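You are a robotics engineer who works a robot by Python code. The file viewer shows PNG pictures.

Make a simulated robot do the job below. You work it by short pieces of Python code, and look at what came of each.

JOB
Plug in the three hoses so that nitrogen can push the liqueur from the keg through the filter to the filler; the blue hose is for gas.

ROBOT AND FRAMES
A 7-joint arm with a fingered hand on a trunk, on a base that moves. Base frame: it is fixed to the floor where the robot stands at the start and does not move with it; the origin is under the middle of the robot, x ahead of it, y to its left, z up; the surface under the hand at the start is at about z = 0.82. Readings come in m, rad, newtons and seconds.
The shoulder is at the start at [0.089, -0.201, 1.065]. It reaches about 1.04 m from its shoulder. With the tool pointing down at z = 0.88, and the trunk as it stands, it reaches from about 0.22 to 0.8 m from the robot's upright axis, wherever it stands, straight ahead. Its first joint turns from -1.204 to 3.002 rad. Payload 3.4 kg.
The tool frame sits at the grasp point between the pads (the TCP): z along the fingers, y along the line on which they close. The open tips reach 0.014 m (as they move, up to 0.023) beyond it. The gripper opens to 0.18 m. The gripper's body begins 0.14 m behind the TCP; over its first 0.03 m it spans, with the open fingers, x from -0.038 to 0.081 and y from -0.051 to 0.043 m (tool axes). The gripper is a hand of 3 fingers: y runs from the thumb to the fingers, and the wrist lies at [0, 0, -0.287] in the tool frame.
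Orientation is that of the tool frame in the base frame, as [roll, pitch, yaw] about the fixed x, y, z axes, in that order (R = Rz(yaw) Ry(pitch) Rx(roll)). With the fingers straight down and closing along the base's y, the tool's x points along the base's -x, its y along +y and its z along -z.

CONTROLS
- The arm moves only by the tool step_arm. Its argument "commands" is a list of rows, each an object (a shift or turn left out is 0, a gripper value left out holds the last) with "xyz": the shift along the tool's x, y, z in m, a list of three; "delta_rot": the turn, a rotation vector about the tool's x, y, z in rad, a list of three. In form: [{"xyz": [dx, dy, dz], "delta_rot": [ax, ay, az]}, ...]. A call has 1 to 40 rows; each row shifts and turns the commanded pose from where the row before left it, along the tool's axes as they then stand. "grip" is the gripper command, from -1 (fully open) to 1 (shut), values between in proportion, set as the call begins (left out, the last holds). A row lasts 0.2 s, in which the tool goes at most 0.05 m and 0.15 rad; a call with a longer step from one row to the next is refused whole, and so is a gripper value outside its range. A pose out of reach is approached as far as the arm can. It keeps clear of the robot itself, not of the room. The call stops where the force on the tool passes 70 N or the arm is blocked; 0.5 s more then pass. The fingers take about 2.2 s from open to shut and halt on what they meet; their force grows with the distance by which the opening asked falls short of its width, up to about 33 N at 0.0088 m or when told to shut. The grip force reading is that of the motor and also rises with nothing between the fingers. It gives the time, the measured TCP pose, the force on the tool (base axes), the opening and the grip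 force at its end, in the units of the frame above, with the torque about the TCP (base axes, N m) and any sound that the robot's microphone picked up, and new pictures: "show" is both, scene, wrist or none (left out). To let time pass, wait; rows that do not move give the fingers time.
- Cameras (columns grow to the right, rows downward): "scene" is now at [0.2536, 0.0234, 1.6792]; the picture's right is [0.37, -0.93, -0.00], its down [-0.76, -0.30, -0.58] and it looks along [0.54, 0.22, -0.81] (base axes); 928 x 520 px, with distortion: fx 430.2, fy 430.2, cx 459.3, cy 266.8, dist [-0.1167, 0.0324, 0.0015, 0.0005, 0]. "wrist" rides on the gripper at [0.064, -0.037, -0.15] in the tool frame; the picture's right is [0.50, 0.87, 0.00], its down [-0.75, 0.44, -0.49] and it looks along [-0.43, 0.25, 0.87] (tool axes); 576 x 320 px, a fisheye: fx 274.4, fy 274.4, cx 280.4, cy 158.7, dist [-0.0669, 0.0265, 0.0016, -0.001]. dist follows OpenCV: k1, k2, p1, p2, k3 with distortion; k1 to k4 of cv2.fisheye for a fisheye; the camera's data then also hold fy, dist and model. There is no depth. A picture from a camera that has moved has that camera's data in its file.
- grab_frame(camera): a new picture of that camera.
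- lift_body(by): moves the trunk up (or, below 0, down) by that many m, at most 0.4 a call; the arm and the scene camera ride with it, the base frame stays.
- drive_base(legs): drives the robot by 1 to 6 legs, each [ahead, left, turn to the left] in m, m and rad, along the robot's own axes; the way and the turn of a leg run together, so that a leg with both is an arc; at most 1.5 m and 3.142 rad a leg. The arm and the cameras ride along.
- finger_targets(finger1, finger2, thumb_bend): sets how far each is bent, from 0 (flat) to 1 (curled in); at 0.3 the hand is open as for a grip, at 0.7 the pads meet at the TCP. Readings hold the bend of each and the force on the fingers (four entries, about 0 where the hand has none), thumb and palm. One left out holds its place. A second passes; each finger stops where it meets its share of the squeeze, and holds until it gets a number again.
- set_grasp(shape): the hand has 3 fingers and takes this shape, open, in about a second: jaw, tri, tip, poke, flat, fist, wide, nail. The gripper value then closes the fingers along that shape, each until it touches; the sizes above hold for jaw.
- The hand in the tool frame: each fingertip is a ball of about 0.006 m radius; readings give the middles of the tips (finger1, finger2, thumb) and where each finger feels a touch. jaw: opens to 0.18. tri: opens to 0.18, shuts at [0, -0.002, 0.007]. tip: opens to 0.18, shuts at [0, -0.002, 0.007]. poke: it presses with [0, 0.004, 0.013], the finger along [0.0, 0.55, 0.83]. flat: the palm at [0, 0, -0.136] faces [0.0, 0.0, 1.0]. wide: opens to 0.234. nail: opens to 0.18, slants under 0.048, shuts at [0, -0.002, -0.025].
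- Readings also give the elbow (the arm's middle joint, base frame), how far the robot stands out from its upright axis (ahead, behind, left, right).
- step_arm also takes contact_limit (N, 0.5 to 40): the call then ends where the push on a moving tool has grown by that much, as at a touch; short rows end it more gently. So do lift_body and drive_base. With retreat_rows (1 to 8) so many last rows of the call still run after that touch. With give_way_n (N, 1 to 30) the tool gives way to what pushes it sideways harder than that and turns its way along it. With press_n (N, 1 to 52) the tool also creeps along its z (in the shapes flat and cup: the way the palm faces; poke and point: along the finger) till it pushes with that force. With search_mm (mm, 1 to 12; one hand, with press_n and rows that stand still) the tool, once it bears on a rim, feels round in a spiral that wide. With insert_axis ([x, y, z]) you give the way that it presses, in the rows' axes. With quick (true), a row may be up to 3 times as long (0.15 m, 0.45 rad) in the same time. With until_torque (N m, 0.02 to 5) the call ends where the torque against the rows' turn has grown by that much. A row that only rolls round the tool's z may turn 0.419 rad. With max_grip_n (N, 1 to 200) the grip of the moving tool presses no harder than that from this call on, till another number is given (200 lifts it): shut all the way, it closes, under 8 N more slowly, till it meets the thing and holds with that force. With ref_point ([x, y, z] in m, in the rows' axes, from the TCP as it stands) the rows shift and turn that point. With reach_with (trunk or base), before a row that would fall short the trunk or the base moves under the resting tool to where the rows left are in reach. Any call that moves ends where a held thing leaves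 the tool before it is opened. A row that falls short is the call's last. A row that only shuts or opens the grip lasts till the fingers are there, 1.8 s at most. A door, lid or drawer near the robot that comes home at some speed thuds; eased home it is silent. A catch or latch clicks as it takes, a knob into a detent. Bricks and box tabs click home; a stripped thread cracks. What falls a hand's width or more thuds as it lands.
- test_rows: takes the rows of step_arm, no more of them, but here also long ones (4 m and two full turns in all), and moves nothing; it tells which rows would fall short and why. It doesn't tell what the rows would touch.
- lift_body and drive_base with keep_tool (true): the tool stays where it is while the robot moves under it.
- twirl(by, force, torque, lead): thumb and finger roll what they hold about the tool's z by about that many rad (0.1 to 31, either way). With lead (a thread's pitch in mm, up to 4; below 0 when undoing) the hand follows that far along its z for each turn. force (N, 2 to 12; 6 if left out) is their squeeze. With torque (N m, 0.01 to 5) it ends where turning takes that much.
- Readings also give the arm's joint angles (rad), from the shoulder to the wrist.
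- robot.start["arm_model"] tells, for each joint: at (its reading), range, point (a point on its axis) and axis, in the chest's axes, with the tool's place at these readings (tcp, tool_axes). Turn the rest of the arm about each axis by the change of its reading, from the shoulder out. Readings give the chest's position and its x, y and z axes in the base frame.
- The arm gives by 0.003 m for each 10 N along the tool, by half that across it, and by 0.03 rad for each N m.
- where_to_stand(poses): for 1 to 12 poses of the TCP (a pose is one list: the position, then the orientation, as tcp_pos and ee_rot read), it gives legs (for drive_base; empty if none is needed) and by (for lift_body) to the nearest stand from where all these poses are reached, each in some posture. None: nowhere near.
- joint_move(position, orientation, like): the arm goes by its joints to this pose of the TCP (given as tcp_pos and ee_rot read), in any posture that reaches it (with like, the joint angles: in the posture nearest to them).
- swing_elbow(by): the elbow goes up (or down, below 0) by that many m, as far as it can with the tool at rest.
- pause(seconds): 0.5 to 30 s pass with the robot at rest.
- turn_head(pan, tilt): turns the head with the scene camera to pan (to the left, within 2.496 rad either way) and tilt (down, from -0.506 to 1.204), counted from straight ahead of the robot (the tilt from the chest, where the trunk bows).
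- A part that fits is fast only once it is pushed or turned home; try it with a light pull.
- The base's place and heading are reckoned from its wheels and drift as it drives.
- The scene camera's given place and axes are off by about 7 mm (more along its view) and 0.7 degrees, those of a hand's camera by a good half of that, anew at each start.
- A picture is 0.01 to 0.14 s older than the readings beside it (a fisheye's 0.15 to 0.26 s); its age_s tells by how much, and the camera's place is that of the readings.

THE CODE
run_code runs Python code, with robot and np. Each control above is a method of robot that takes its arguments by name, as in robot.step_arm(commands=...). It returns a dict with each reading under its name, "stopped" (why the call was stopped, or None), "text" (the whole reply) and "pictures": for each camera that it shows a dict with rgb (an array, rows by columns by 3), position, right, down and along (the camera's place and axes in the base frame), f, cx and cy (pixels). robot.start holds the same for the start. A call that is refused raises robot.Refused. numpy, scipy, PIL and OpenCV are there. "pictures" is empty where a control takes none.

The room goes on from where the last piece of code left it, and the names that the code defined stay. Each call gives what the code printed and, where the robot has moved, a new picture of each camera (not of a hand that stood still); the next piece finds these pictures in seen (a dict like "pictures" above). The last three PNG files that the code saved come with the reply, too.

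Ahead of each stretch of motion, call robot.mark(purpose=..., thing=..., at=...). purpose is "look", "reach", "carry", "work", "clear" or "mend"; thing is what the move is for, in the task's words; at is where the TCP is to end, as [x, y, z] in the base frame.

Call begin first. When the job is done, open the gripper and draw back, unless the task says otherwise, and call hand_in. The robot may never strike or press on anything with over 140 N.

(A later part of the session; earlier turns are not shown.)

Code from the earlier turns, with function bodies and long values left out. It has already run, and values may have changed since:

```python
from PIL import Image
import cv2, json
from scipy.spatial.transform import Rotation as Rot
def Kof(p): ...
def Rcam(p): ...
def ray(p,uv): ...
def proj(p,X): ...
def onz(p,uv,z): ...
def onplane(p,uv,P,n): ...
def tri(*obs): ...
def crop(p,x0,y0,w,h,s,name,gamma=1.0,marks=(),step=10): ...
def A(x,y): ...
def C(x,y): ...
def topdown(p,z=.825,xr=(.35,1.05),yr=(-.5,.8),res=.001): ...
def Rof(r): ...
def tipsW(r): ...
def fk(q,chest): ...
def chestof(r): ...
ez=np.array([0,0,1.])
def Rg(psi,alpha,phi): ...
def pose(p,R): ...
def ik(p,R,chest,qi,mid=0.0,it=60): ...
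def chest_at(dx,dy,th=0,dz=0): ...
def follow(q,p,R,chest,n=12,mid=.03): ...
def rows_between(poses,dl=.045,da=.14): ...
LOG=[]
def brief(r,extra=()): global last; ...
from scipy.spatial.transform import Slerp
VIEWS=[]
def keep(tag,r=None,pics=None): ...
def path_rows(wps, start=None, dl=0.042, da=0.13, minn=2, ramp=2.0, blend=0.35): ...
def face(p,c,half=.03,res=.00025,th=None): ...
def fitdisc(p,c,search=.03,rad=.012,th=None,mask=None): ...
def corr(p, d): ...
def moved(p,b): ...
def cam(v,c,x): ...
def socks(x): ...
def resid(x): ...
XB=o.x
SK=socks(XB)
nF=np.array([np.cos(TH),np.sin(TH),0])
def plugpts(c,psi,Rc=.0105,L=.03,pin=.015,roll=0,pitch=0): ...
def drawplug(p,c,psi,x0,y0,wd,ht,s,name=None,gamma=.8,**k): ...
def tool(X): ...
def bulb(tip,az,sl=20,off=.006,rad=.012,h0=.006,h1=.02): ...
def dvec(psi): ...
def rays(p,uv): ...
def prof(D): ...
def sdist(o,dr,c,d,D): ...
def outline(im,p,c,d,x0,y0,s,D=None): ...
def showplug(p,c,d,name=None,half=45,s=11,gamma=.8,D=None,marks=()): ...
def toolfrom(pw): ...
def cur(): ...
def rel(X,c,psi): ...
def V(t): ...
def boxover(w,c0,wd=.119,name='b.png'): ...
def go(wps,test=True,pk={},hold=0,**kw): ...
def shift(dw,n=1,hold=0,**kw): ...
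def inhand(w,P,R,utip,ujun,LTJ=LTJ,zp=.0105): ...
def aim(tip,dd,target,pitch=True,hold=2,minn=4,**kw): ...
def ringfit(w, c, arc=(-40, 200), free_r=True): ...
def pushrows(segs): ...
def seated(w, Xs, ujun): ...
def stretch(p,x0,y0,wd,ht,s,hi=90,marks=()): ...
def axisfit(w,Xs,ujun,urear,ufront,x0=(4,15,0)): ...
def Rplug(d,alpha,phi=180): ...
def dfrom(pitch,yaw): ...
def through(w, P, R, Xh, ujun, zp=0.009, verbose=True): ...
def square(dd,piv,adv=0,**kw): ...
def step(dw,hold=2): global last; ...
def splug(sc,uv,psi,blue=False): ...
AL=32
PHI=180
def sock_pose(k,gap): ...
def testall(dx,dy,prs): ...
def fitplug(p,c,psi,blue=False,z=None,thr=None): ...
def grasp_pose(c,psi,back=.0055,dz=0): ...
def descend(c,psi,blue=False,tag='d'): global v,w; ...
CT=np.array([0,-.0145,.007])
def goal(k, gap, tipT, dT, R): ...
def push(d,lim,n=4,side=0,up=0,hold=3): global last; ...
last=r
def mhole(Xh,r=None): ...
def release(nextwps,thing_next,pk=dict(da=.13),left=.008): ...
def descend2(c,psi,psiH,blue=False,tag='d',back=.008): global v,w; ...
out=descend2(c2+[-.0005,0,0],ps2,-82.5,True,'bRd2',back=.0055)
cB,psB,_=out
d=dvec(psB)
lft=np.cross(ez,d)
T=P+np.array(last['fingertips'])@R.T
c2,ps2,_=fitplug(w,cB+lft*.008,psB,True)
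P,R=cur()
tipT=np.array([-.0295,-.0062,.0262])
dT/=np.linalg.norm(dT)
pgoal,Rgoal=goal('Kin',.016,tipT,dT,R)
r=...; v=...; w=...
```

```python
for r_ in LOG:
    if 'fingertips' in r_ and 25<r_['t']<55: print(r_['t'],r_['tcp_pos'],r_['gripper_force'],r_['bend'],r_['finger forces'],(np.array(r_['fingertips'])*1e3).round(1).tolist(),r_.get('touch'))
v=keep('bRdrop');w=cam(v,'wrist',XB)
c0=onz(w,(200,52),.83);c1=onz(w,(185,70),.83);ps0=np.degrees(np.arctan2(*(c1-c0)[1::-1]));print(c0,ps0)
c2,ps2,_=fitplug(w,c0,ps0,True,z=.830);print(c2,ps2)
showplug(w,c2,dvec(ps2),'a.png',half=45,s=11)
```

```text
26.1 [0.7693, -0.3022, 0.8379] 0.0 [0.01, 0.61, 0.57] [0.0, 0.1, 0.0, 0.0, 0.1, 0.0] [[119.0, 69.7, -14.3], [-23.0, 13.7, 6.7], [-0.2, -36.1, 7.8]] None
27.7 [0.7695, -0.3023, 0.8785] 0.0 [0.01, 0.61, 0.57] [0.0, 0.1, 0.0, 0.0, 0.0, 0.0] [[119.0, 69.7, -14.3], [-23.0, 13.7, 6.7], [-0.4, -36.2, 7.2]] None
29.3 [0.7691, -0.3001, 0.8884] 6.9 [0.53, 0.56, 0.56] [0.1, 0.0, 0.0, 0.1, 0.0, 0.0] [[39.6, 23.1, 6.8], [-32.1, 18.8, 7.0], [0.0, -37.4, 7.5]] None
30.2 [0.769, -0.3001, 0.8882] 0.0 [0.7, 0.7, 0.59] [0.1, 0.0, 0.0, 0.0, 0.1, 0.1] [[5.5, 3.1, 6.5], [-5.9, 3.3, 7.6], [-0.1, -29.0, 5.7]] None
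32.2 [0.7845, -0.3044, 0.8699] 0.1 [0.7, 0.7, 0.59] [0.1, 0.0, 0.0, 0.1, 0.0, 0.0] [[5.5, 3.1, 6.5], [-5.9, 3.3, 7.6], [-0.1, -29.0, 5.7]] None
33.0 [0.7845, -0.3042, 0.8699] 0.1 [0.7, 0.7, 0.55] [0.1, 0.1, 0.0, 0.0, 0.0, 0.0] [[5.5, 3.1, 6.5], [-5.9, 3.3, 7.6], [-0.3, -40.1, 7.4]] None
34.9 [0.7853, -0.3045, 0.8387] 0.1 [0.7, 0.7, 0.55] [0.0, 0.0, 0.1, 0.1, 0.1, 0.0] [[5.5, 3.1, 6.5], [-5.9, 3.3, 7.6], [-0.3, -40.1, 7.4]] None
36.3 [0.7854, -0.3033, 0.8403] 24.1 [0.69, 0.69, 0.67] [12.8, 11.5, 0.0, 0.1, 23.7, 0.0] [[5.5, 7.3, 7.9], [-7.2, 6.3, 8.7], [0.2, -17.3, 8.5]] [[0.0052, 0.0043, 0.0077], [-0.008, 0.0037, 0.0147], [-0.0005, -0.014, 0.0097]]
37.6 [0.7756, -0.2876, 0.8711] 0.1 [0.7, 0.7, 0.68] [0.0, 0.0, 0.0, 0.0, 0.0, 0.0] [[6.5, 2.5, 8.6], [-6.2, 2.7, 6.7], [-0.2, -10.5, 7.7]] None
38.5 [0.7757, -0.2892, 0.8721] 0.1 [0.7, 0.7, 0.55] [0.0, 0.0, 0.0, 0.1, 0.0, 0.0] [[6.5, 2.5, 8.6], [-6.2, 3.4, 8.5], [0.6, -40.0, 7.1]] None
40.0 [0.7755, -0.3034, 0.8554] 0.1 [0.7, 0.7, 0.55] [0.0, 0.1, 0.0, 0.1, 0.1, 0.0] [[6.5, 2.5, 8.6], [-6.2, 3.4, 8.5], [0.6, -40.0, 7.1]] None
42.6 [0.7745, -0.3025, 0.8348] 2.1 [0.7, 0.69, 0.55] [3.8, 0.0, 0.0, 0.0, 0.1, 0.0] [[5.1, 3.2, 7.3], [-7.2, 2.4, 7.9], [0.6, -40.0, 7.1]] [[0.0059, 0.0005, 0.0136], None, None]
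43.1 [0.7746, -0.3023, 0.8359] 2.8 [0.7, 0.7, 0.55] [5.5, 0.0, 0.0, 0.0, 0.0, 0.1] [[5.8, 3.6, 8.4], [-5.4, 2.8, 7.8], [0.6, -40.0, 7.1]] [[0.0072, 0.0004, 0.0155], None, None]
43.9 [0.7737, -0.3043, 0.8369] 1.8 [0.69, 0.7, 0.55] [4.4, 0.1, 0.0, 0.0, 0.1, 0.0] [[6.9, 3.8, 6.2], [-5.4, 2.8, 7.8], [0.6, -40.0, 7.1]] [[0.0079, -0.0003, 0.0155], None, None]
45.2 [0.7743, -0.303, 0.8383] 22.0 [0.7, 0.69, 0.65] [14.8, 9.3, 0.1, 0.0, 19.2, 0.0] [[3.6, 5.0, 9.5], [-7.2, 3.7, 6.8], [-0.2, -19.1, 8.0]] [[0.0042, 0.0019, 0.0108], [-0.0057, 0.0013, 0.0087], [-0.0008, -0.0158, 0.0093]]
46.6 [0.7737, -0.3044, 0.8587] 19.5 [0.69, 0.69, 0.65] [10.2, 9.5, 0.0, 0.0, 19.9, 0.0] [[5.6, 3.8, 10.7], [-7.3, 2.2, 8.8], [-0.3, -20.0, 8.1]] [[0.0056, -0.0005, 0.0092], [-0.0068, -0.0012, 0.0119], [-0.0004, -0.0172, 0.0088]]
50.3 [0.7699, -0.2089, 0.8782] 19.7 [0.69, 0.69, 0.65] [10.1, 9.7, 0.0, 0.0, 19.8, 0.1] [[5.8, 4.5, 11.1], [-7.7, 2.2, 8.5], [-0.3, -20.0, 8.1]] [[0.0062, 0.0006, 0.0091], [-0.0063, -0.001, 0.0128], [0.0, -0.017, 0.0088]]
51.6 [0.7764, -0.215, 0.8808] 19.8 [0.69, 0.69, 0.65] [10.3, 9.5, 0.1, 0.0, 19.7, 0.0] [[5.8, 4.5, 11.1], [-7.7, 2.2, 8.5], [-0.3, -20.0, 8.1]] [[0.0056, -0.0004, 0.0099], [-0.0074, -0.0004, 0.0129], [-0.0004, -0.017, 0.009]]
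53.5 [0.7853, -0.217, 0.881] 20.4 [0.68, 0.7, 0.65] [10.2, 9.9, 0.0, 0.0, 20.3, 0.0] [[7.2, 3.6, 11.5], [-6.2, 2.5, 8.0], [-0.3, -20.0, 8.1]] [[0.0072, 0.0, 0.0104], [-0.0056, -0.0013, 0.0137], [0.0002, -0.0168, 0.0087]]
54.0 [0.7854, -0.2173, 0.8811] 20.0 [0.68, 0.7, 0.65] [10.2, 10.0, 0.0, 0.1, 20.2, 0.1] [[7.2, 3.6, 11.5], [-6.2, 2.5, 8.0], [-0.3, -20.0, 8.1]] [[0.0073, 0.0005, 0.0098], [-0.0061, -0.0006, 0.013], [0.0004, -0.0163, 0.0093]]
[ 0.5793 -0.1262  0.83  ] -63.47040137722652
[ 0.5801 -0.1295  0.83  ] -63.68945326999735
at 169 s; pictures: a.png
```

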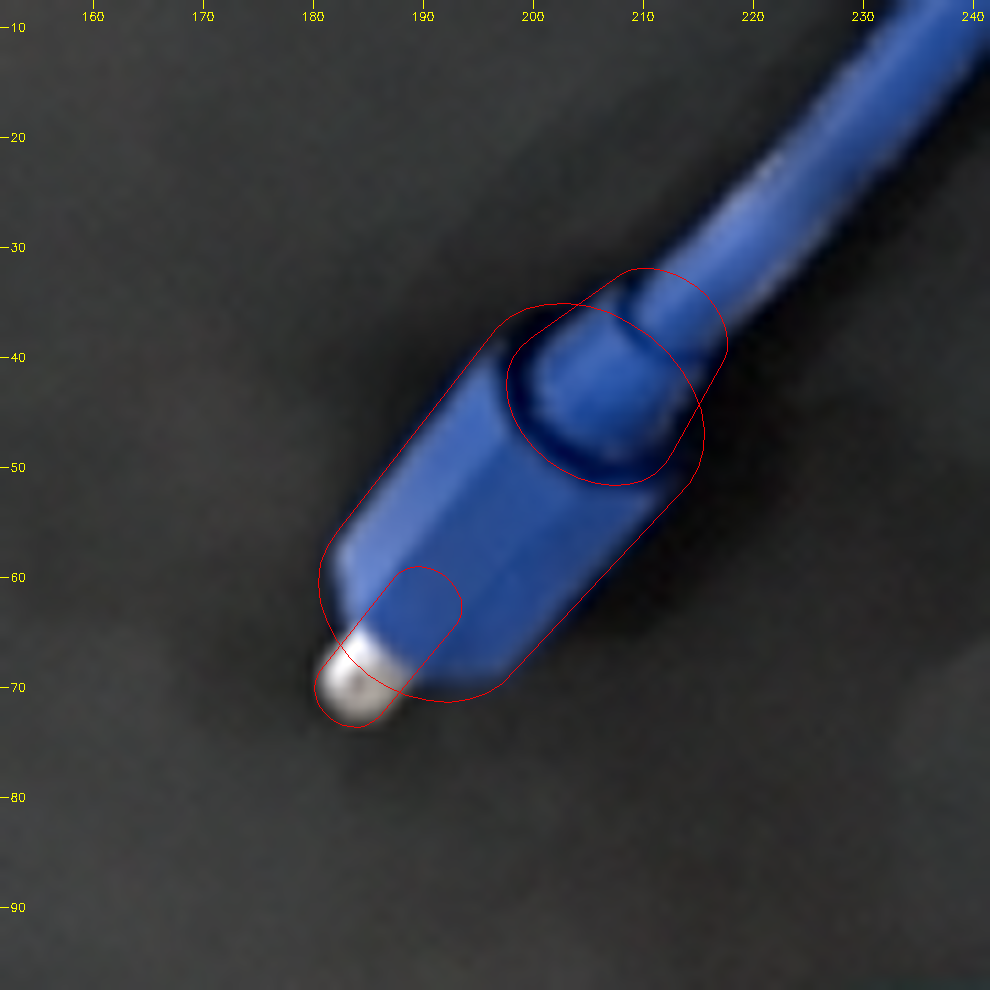

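```python
cb=c2.copy();pb=ps2
pg,Rgp=grasp_pose(cb,pb,back=.007)
robot.mark(purpose="mend",thing="blue hose plug",at=[float(x) for x in pg])
r=robot.finger_targets(finger1=.7,finger2=.7,thumb_bend=.565);brief(r)
r=go([(pg+[0,0,.024],Rgp)],pk=dict(dl=.03),hold=3)
v=keep('bRh3');w=cam(v,'wrist',XB);P,R=cur();T=P+np.array(last['fingertips'])@R.T
c2,ps2,_=fitplug(w,cb,pb,True,z=.830);print(c2,ps2,cb,pb);print(rel(T,c2,ps2))
showplug(w,c2,dvec(ps2),'a.png',half=55,s=10,marks=list(proj(w,T)))
```

```text
{'stopped': None, 't': 169.8, 'tcp_pos': [0.6162, -0.0509, 0.8909], 'ee_rot': [-3.138, 0.557, 2.323], 'force': [0.1, -0.5, 0.3], 'torque': [0.01, -0.03, -0.01], 'finger_gap': 0.0264, 'gripper_force': 0.1, 'bend': [0.7, 0.7, 0.56], 'finger forces': [0.0, 0.0, 0.1, 0.1, 0.0, 0.0], 'fingertips': [[0.0059, 0.0026, 0.0069], [-0.0063, 0.0023, 0.0076], [0.0001, -0.0382, 0.0064]], 'joint angles': [0.771, 1.426, -0.169, 1.981, -2.087, 1.768, 2.695]}
  + mean force [0.12, 0.24, -0.19]
{'stopped': None, 't': 171.4, 'tcp_pos': [0.5877, -0.1127, 0.8613], 'ee_rot': [3.141, 0.562, 2.033], 'force': [0.1, -0.6, 0.6], 'torque': [0.01, -0.02, 0.01], 'finger_gap': 0.0264, 'gripper_force': 0.0, 'bend': [0.7, 0.7, 0.56], 'finger forces': [0.0, 0.0, 0.1, 0.0, 0.1, 0.0], 'fingertips': [[0.0059, 0.0026, 0.0069], [-0.0063, 0.0023, 0.0076], [0.0001, -0.0382, 0.0064]], 'joint angles': [0.62, 1.567, -0.19, 1.911, -2.073, 1.674, 2.943]}
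  + mean force [0.07, -0.14, -0.31]
  + joints allow a turn about the tool's z of [0.349, -5.934]
rows 4 err mm [-0.6122  0.8149  1.3637] deg [-0.1666 -0.1148  0.1898]
[ 0.5945 -0.1229  0.83  ] -59.557267906079694 [ 0.5801 -0.1295  0.83  ] -63.68945326999735
[[-12.7801   1.7044  22.5776]
 [ -2.1283   0.6721  28.4846]
 [-10.9331 -39.3191  26.0695]]
at 171 s; pictures: scene, wrist, a.png
```

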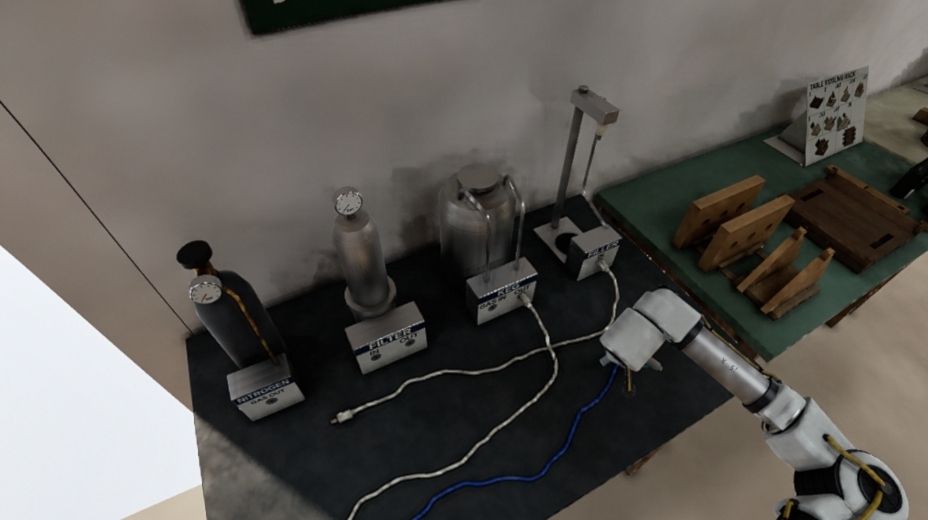

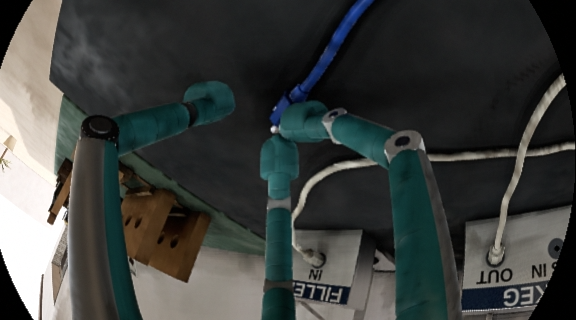

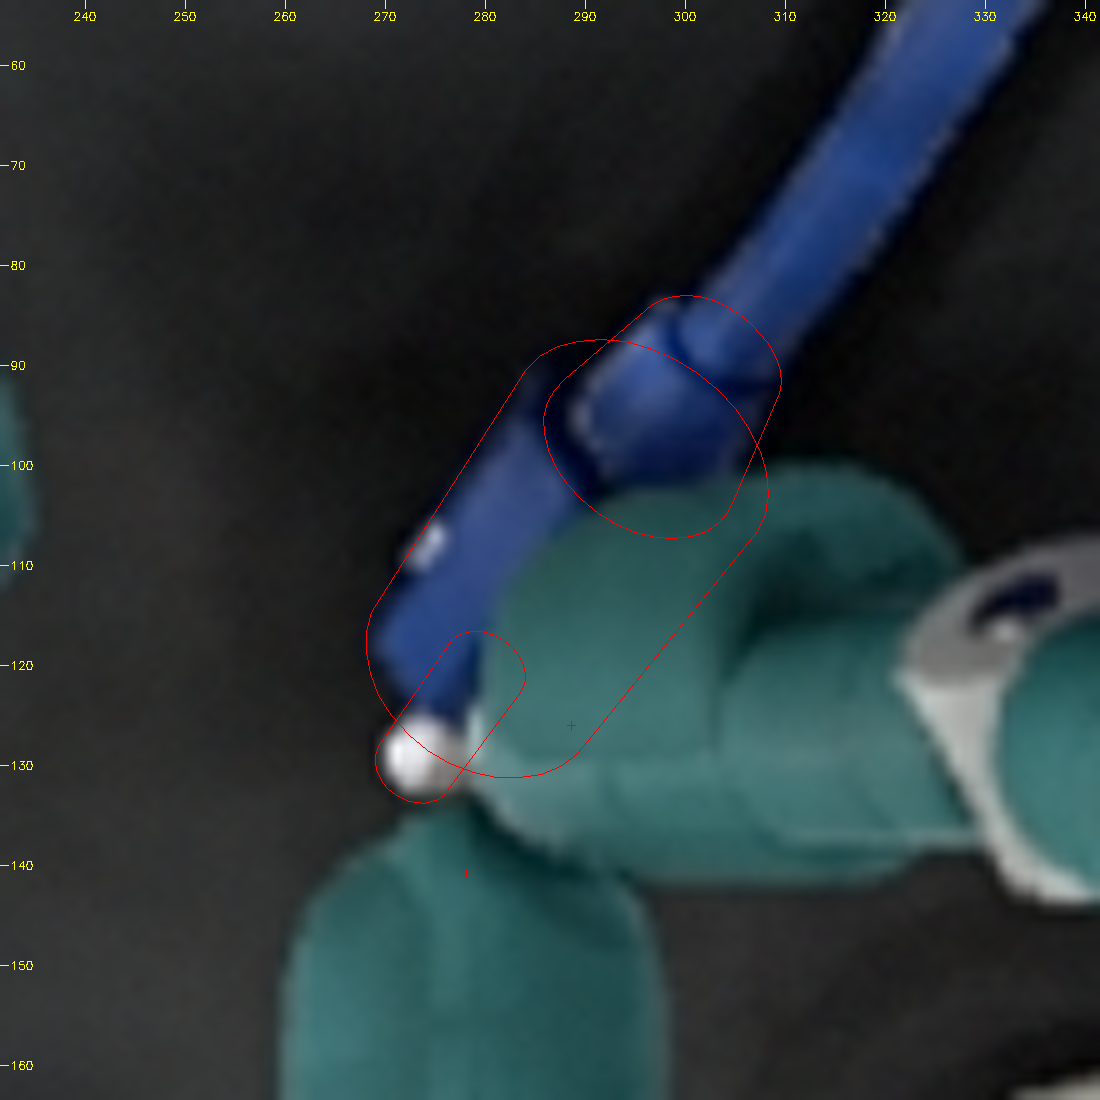

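```python
w2=cam(keep('bRh3b'),'wrist',XB);c3,ps3,_=fitplug(w2,c2,ps2,True,z=.830);print(c3,ps3)
r=robot.pause(seconds=.5);last=r
v=keep('bRh3c');w=cam(v,'wrist',XB);c4,ps4,_=fitplug(w,c3,ps3,True,z=.830);print(c4,ps4)
```

```text
[ 0.5944 -0.1229  0.83  ] -59.63852741069046
[ 0.5943 -0.1228  0.83  ] -59.21073530488755
at 172 s; pictures: scene, wrist
```

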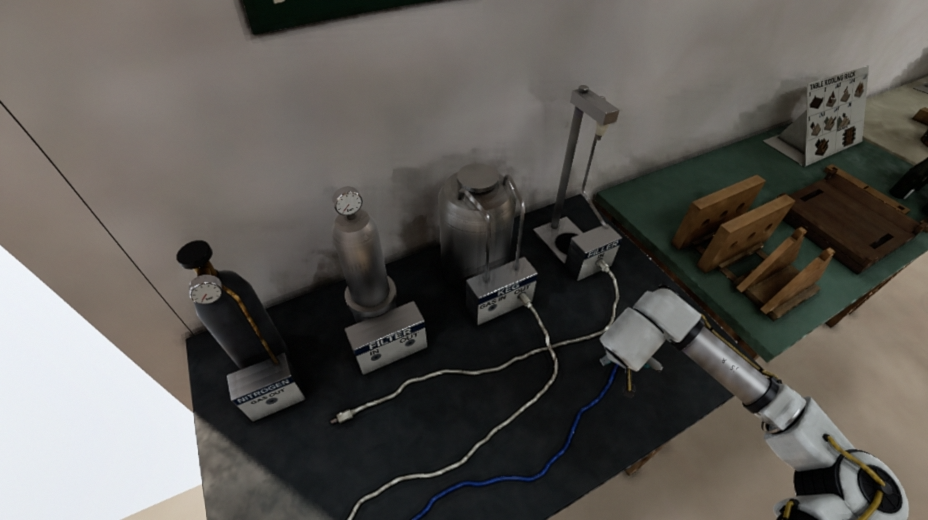

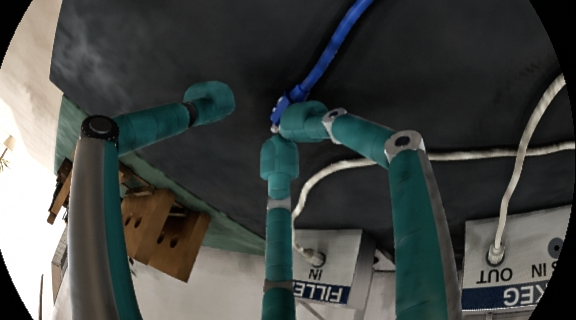

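```python
def descend3(c,psi,psiH,blue=False,tag='d',back=.0066,lim=3.2,lat=0.):
    global v,w
    Rh=Rg(psiH,AL,PHI);pg=np.array(c)-back*dvec(psi)+lat*np.cross(ez,dvec(psi))-Rh@CT
    P,R=cur();h=min(.019,P[2]-pg[2]-.003)
    r=go([(pg+[0,0,h],Rh),(pg+[0,0,-.008],Rh)],contact_limit=lim,pk=dict(dl=.0045,ramp=0,blend=.25))
    if not r: return
    r=robot.pause(seconds=.5);brief(r)
    v=keep(tag);w=cam(v,'wrist',XB);P,R=cur();T=P+np.array(last['fingertips'])@R.T
    zt=(P+R@np.array([.0065,.0005,.0145]))[2];print('nail z',zt)
    c2,ps2,_=fitplug(w,c,psi,blue,z=zt+.0102);print(c2,ps2);rr=rel(T,c2,ps2);print(rr)
    showplug(w,c2,dvec(ps2),'a.png',half=55,s=10,marks=list(proj(w,T)));return c2,ps2,rr
out=descend3(c4,-59.5,-59.5,True,'bRd3',back=.0064,lat=.0005)
```

```text
{'stopped': "stopped in row 11: the force on the tool changed by as much as was asked; the commanded pose now lies on the row's line, as far along as the tool got", 't': 174.7, 'tcp_pos': [0.5997, -0.1051, 0.8358], 'ee_rot': [-3.139, 0.558, 2.1], 'force': [0.6, -0.9, 3.4], 'torque': [-0.03, -0.02, -0.01], 'finger_gap': 0.0264, 'gripper_force': 1.4, 'bend': [0.7, 0.69, 0.56], 'finger forces': [4.3, 0.0, 0.0, 0.0, 0.0, 0.0], 'fingertips': [[0.0052, 0.003, 0.0071], [-0.0073, 0.0038, 0.0084], [0.0001, -0.0382, 0.0064]], 'joint angles': [0.59, 1.538, -0.209, 1.906, -2.103, 1.609, 2.906]}
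  + touch [[0.0061, 0.0001, 0.0144], None, None]
  + joints allow a turn about the tool's z of [0.524, -5.76]
  + stopped in row 11 the force on the tool changed by as much as was asked; the commanded pose now lies on the row's line, as far along as the tool got
rows 11 err mm [-2.365   1.3377  7.8637] deg [-0.0388  0.1233 -0.2575]
{'stopped': None, 't': 175.2, 'tcp_pos': [0.6001, -0.1052, 0.8362], 'ee_rot': [-3.139, 0.558, 2.1], 'force': [0.8, -1.4, 4.2], 'torque': [0.01, -0.04, 0.05], 'finger_gap': 0.0262, 'gripper_force': 2.3, 'bend': [0.7, 0.69, 0.56], 'finger forces': [4.6, 0.0, 0.0, 0.0, 0.0, 0.0], 'fingertips': [[0.0061, 0.0031, 0.0065], [-0.0073, 0.0038, 0.0084], [0.0001, -0.0382, 0.0064]], 'joint angles': [0.59, 1.536, -0.208, 1.906, -2.107, 1.611, 2.906]}
  + mean force [0.55, -0.97, 3.94]
  + touch [[0.0074, 0.0004, 0.015], None, None]
nail z 0.8192110850847473
[ 0.5951 -0.1226  0.8294] -59.868047469026266
[[-11.2185  17.051   -3.202 ]
 [  1.1549  17.7863   2.2768]
 [ -6.0738 -24.2338   0.0833]]
at 175 s; pictures: scene, wrist, a.png
```

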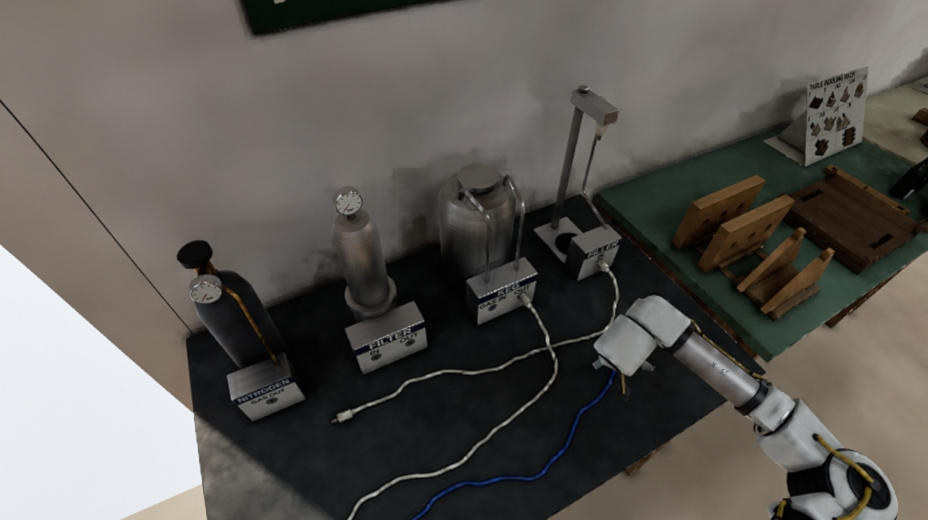

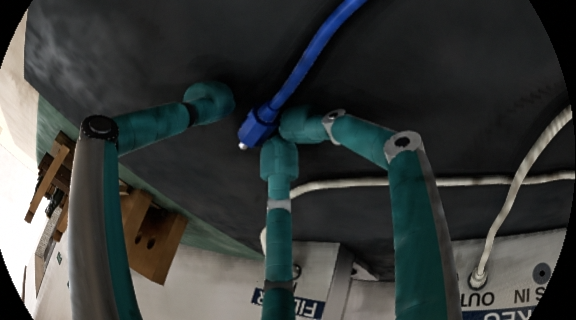

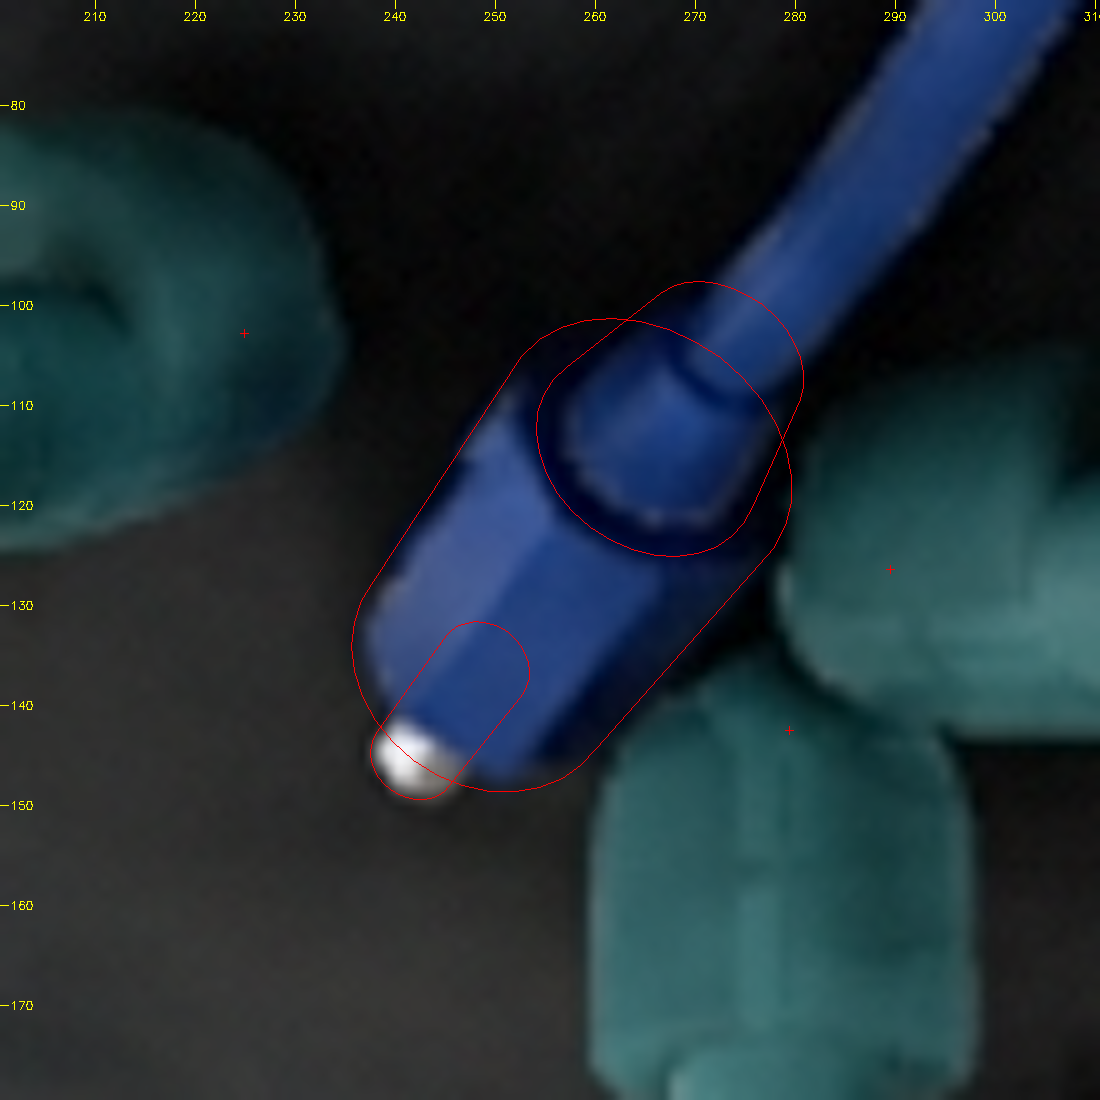

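```python
print([(x['tag'],x['r']['t']) for x in VIEWS if 30<x['r']['t']<54])
tags=[x['tag'] for x in VIEWS if 43.5<x['r']['t']<51][:4]+['w2Rd3','w2Rg3','w2Rs','bRd3']
ims=[]
for t in tags:
    vv=V(t);ww=cam(vv,'wrist',XB);im=crop(ww,220,80,95,95,4,None,.6,step=10);cv2.putText(im,'%s %.1f'%(t,vv['r']['t']),(5,370),0,.6,(255,0,0),2);ims.append(im)
while len(ims)<8: ims.append(ims[-1]*0)
Image.fromarray(np.vstack([np.hstack(ims[:4]),np.hstack(ims[4:])])).save('a.png')
```

```text
[('hover4', 32.2), ('down2', 34.9), ('grip2', 36.3), ('pre1', 37.6), ('pre1b', 37.6), ('hover5', 38.5), ('down3', 43.1), ('grip3', 45.2), ('lift3', 46.6), ('pre2', 50.3), ('pre3', 51.6)]
at 175 s; pictures: a.png
```

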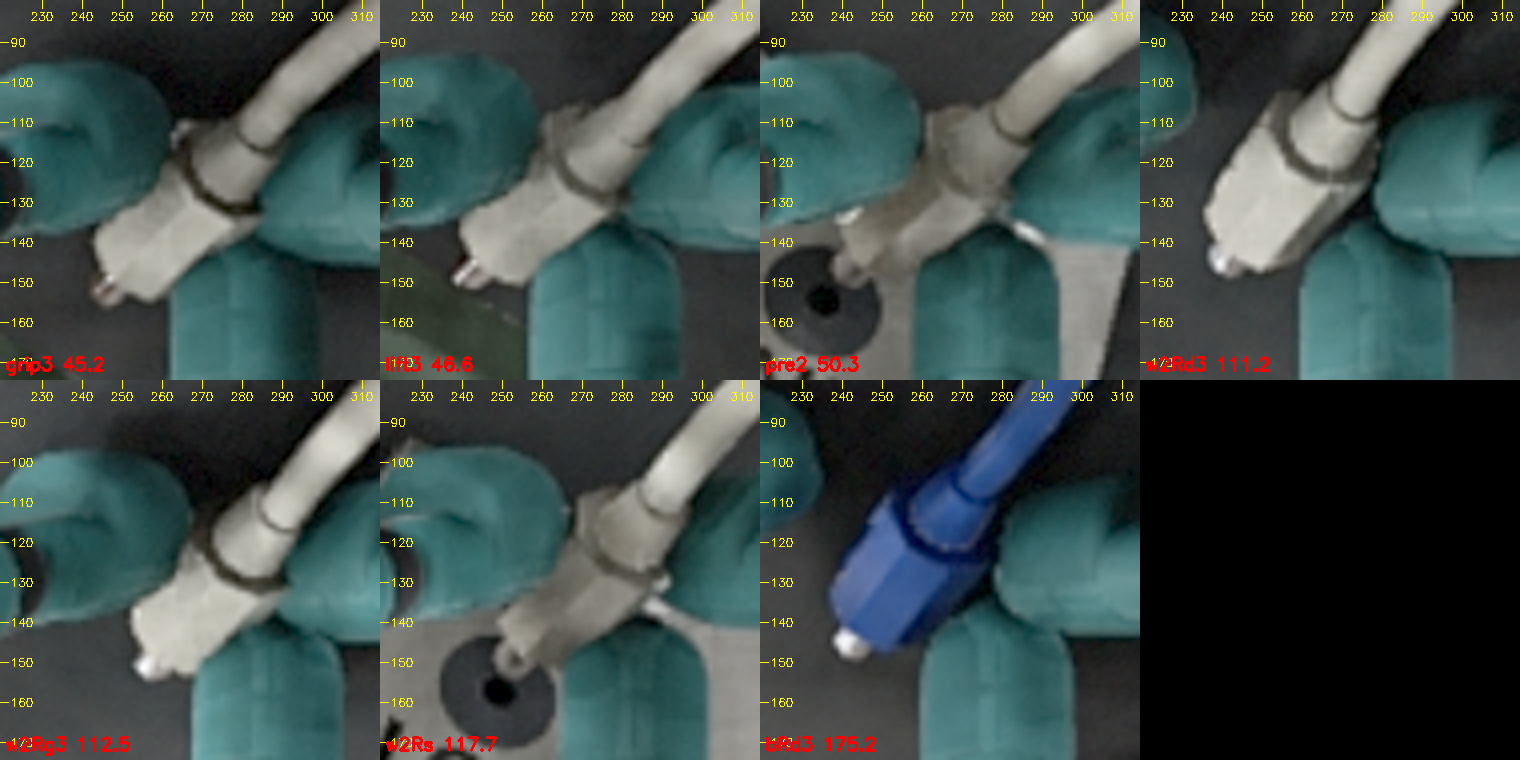

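```python
cB,psB,_=out;d=dvec(psB);lft=np.cross(ez,d)
r=shift(-d*.0016-lft*.001,n=1)
r=robot.finger_targets(thumb_bend=.652);brief(r)
v=keep('bRg3');w=cam(v,'wrist',XB);P,R=cur();T=P+np.array(last['fingertips'])@R.T
c2,ps2,_=fitplug(w,cB+lft*.004,psB,True);print(c2,ps2);print(rel(T,c2,ps2))
showplug(w,c2,dvec(ps2),'a.png',half=55,s=10,marks=list(proj(w,T)))
```

```text
{'stopped': None, 't': 176.0, 'tcp_pos': [0.6005, -0.1055, 0.8356], 'ee_rot': [-3.139, 0.558, 2.1], 'force': [-1.4, -1.2, 4.8], 'torque': [-0.02, -0.01, 0.02], 'finger_gap': 0.0268, 'gripper_force': 2.7, 'bend': [0.7, 0.7, 0.56], 'finger forces': [5.4, 0.0, 0.0, 0.0, 0.0, 0.0], 'fingertips': [[0.0046, 0.0041, 0.0067], [-0.0066, 0.0039, 0.008], [0.0001, -0.0382, 0.0064]], 'joint angles': [0.588, 1.538, -0.209, 1.909, -2.103, 1.611, 2.908]}
  + touch [[0.0057, 0.0002, 0.0141], None, None]
  + joints allow a turn about the tool's z of [0.524, -5.76]
{'stopped': None, 't': 177.3, 'tcp_pos': [0.6002, -0.104, 0.8381], 'ee_rot': [-3.141, 0.558, 2.1], 'force': [-1.4, 2.1, 8.4], 'torque': [0.04, 0.01, -0.01], 'finger_gap': 0.0098, 'gripper_force': 19.1, 'bend': [0.69, 0.69, 0.65], 'finger forces': [16.1, 7.0, 0.1, 0.1, 15.1, 0.1], 'fingertips': [[0.0051, 0.006, 0.0099], [-0.0084, 0.0046, 0.0081], [-0.0009, -0.0188, 0.0081]], 'joint angles': [0.59, 1.538, -0.208, 1.909, -2.101, 1.613, 2.908]}
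  + mean force [-1.62, -0.02, 6.1]
  + touch [[0.0061, 0.0022, 0.0133], [-0.0069, 0.0018, 0.0124], [0.0002, -0.0148, 0.0082]]
[ 0.6034 -0.1209  0.8294] -65.74049385470583
[[-16.2238  10.427   -2.0705]
 [ -5.6401  10.1501   6.6105]
 [ -9.4639 -13.7927   2.619 ]]
at 178 s; pictures: scene, wrist, a.png
```

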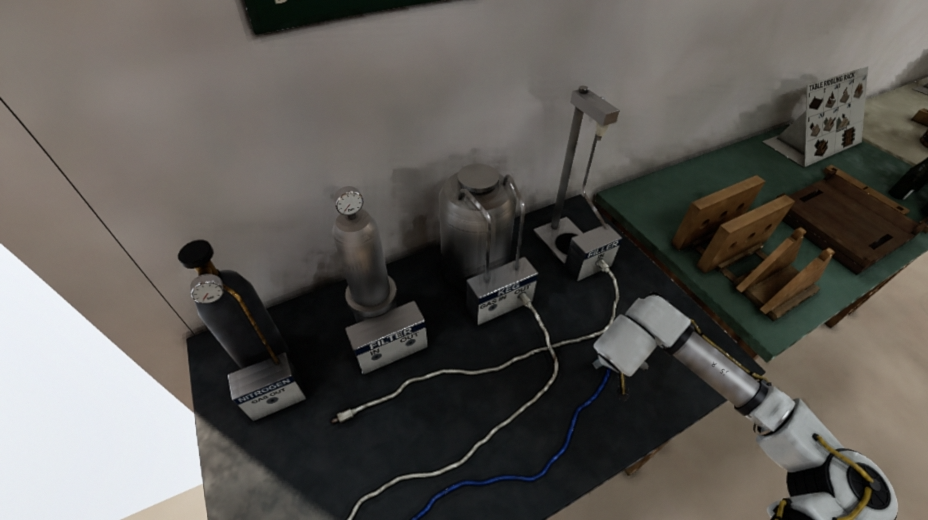

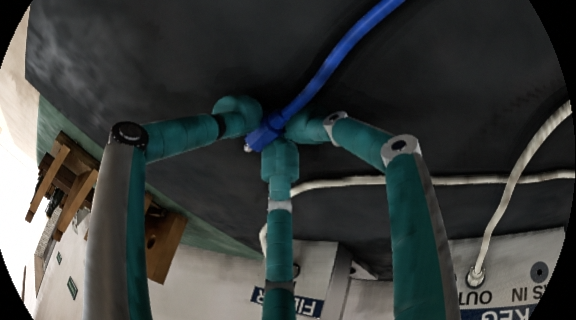

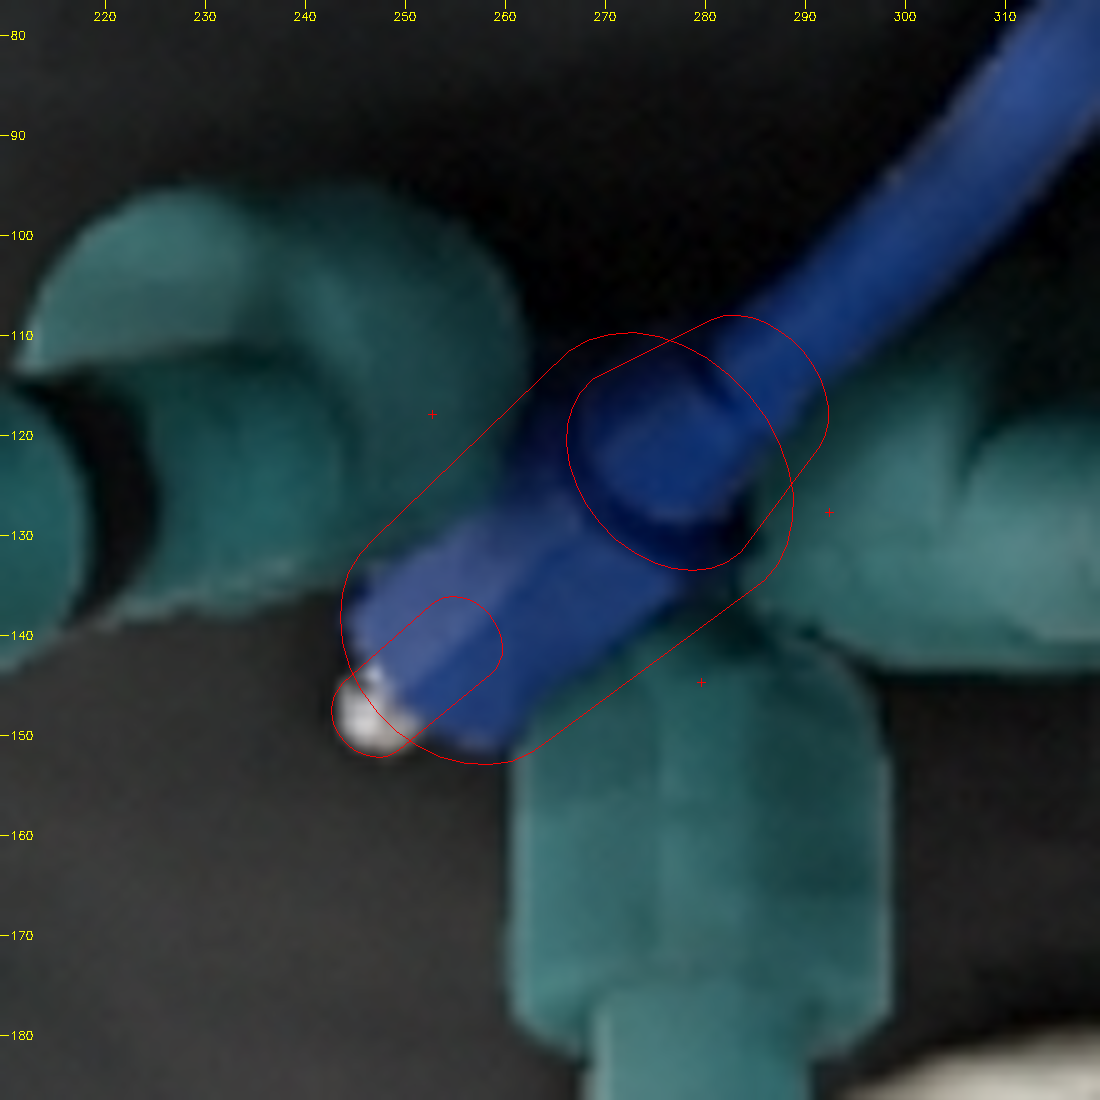

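```python
P,R=cur()
robot.mark(purpose="carry",thing="blue hose plug to KEG GAS IN",at=[float(x) for x in pgoal])
r=go([(P+[0,0,.024],R)],pk=dict(dl=.008,ramp=1.5),hold=2)
v=keep('bRl4');w=cam(v,'wrist',XB);P,R=cur()
Image.fromarray(crop(w,215,85,100,100,10,None,.6)).save('a.png')
```

```text
{'stopped': 'stopped in row 7: the held thing left the tool; the commanded pose is now the measured one', 't': 179.9, 'tcp_pos': [0.601, -0.1035, 0.8591], 'ee_rot': [-3.14, 0.554, 2.099], 'force': [-0.2, 0.5, -0.5], 'torque': [0.02, 0.03, -0.02], 'finger_gap': 0.0065, 'gripper_force': 0.0, 'bend': [0.7, 0.7, 0.65], 'finger forces': [0.1, 0.0, 0.1, 0.0, 0.1, 0.0], 'fingertips': [[0.0061, 0.0029, 0.0068], [-0.0063, 0.0032, 0.0071], [0.0001, -0.017, 0.0069]], 'joint angles': [0.637, 1.517, -0.18, 1.906, -2.1, 1.681, 2.871]}
  + mean force [-0.26, -0.1, -0.4]
  + joints allow a turn about the tool's z of [0.349, -5.76]
  + stopped in row 7 the held thing left the tool; the commanded pose is now the measured one
rows 5 err mm [ 0.3939  0.6101 -3.3346] deg [ 0.171   0.2357 -0.1766]
at 180 s; pictures: scene, wrist, a.png
```

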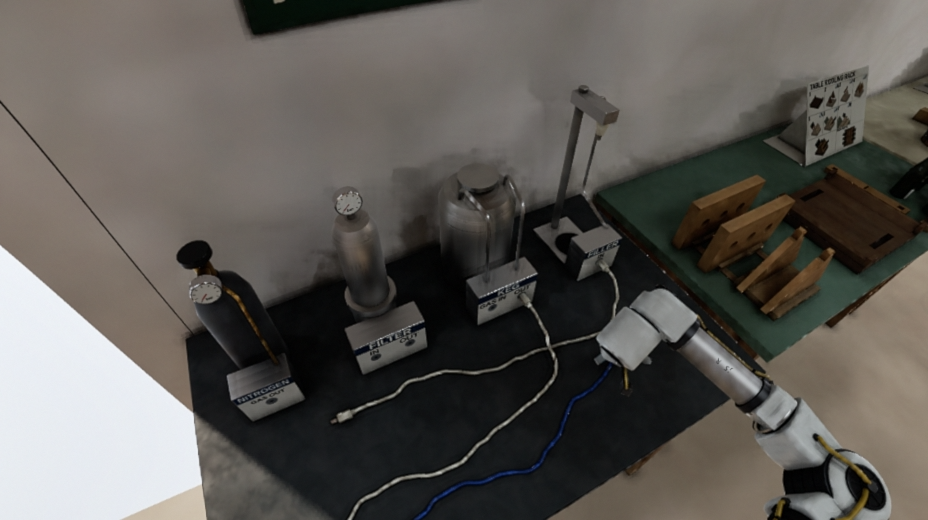

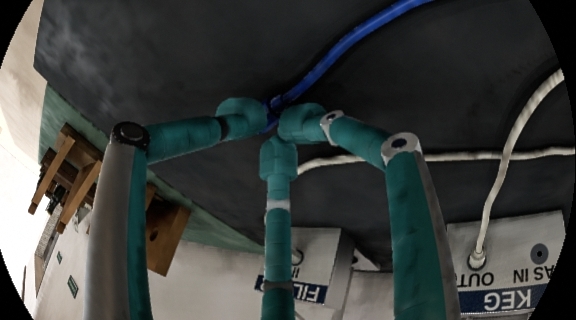

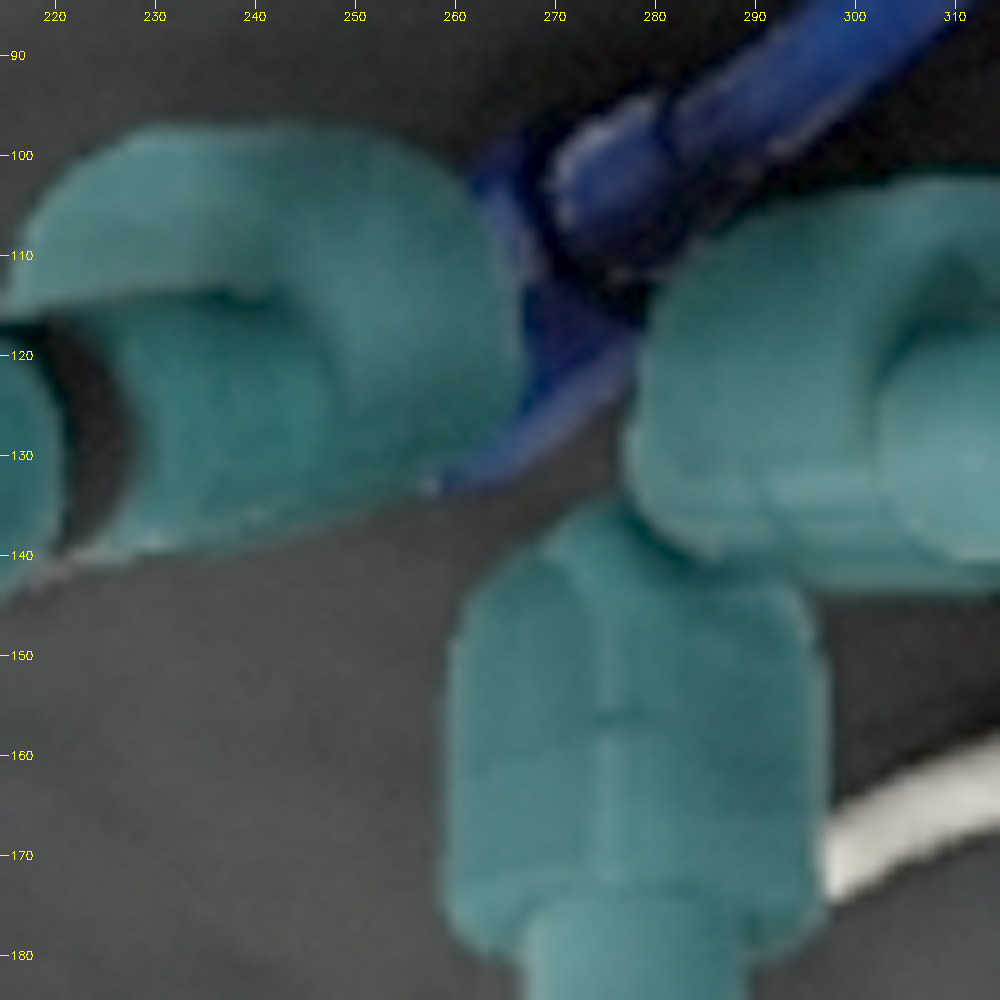

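```python
robot.mark(purpose="mend",thing="blue hose plug",at=[0.60,-0.11,0.837])
r=robot.finger_targets(thumb_bend=.57);brief(r)
v=keep('bRh4');w=cam(v,'wrist',XB);P,R=cur();T=P+np.array(last['fingertips'])@R.T
c2,ps2,_=fitplug(w,onz(w,(262,113),.83),-70,True,z=.830);print(c2,ps2);print(rel(T,c2,ps2))
showplug(w,c2,dvec(ps2),'a.png',half=55,s=10,marks=list(proj(w,T)))
```

```text
{'stopped': None, 't': 180.7, 'tcp_pos': [0.601, -0.1035, 0.8589], 'ee_rot': [-3.14, 0.554, 2.099], 'force': [-0.6, -0.3, 0.3], 'torque': [0.0, 0.0, -0.02], 'finger_gap': 0.027, 'gripper_force': 0.1, 'bend': [0.7, 0.7, 0.56], 'finger forces': [0.0, 0.0, 0.1, 0.0, 0.0, 0.0], 'fingertips': [[0.0061, 0.0029, 0.0068], [-0.0063, 0.0032, 0.0071], [0.0005, -0.0381, 0.0062]], 'joint angles': [0.635, 1.517, -0.18, 1.906, -2.1, 1.681, 2.871]}
  + mean force [0.21, -0.26, -0.16]
[ 0.6052 -0.1288  0.83  ] -67.44249071860135
[[-26.637    8.3102  18.3229]
 [-16.0742  10.0378  24.5986]
 [-16.7238 -31.7249  21.7347]]
at 181 s; pictures: scene, wrist, a.png
```

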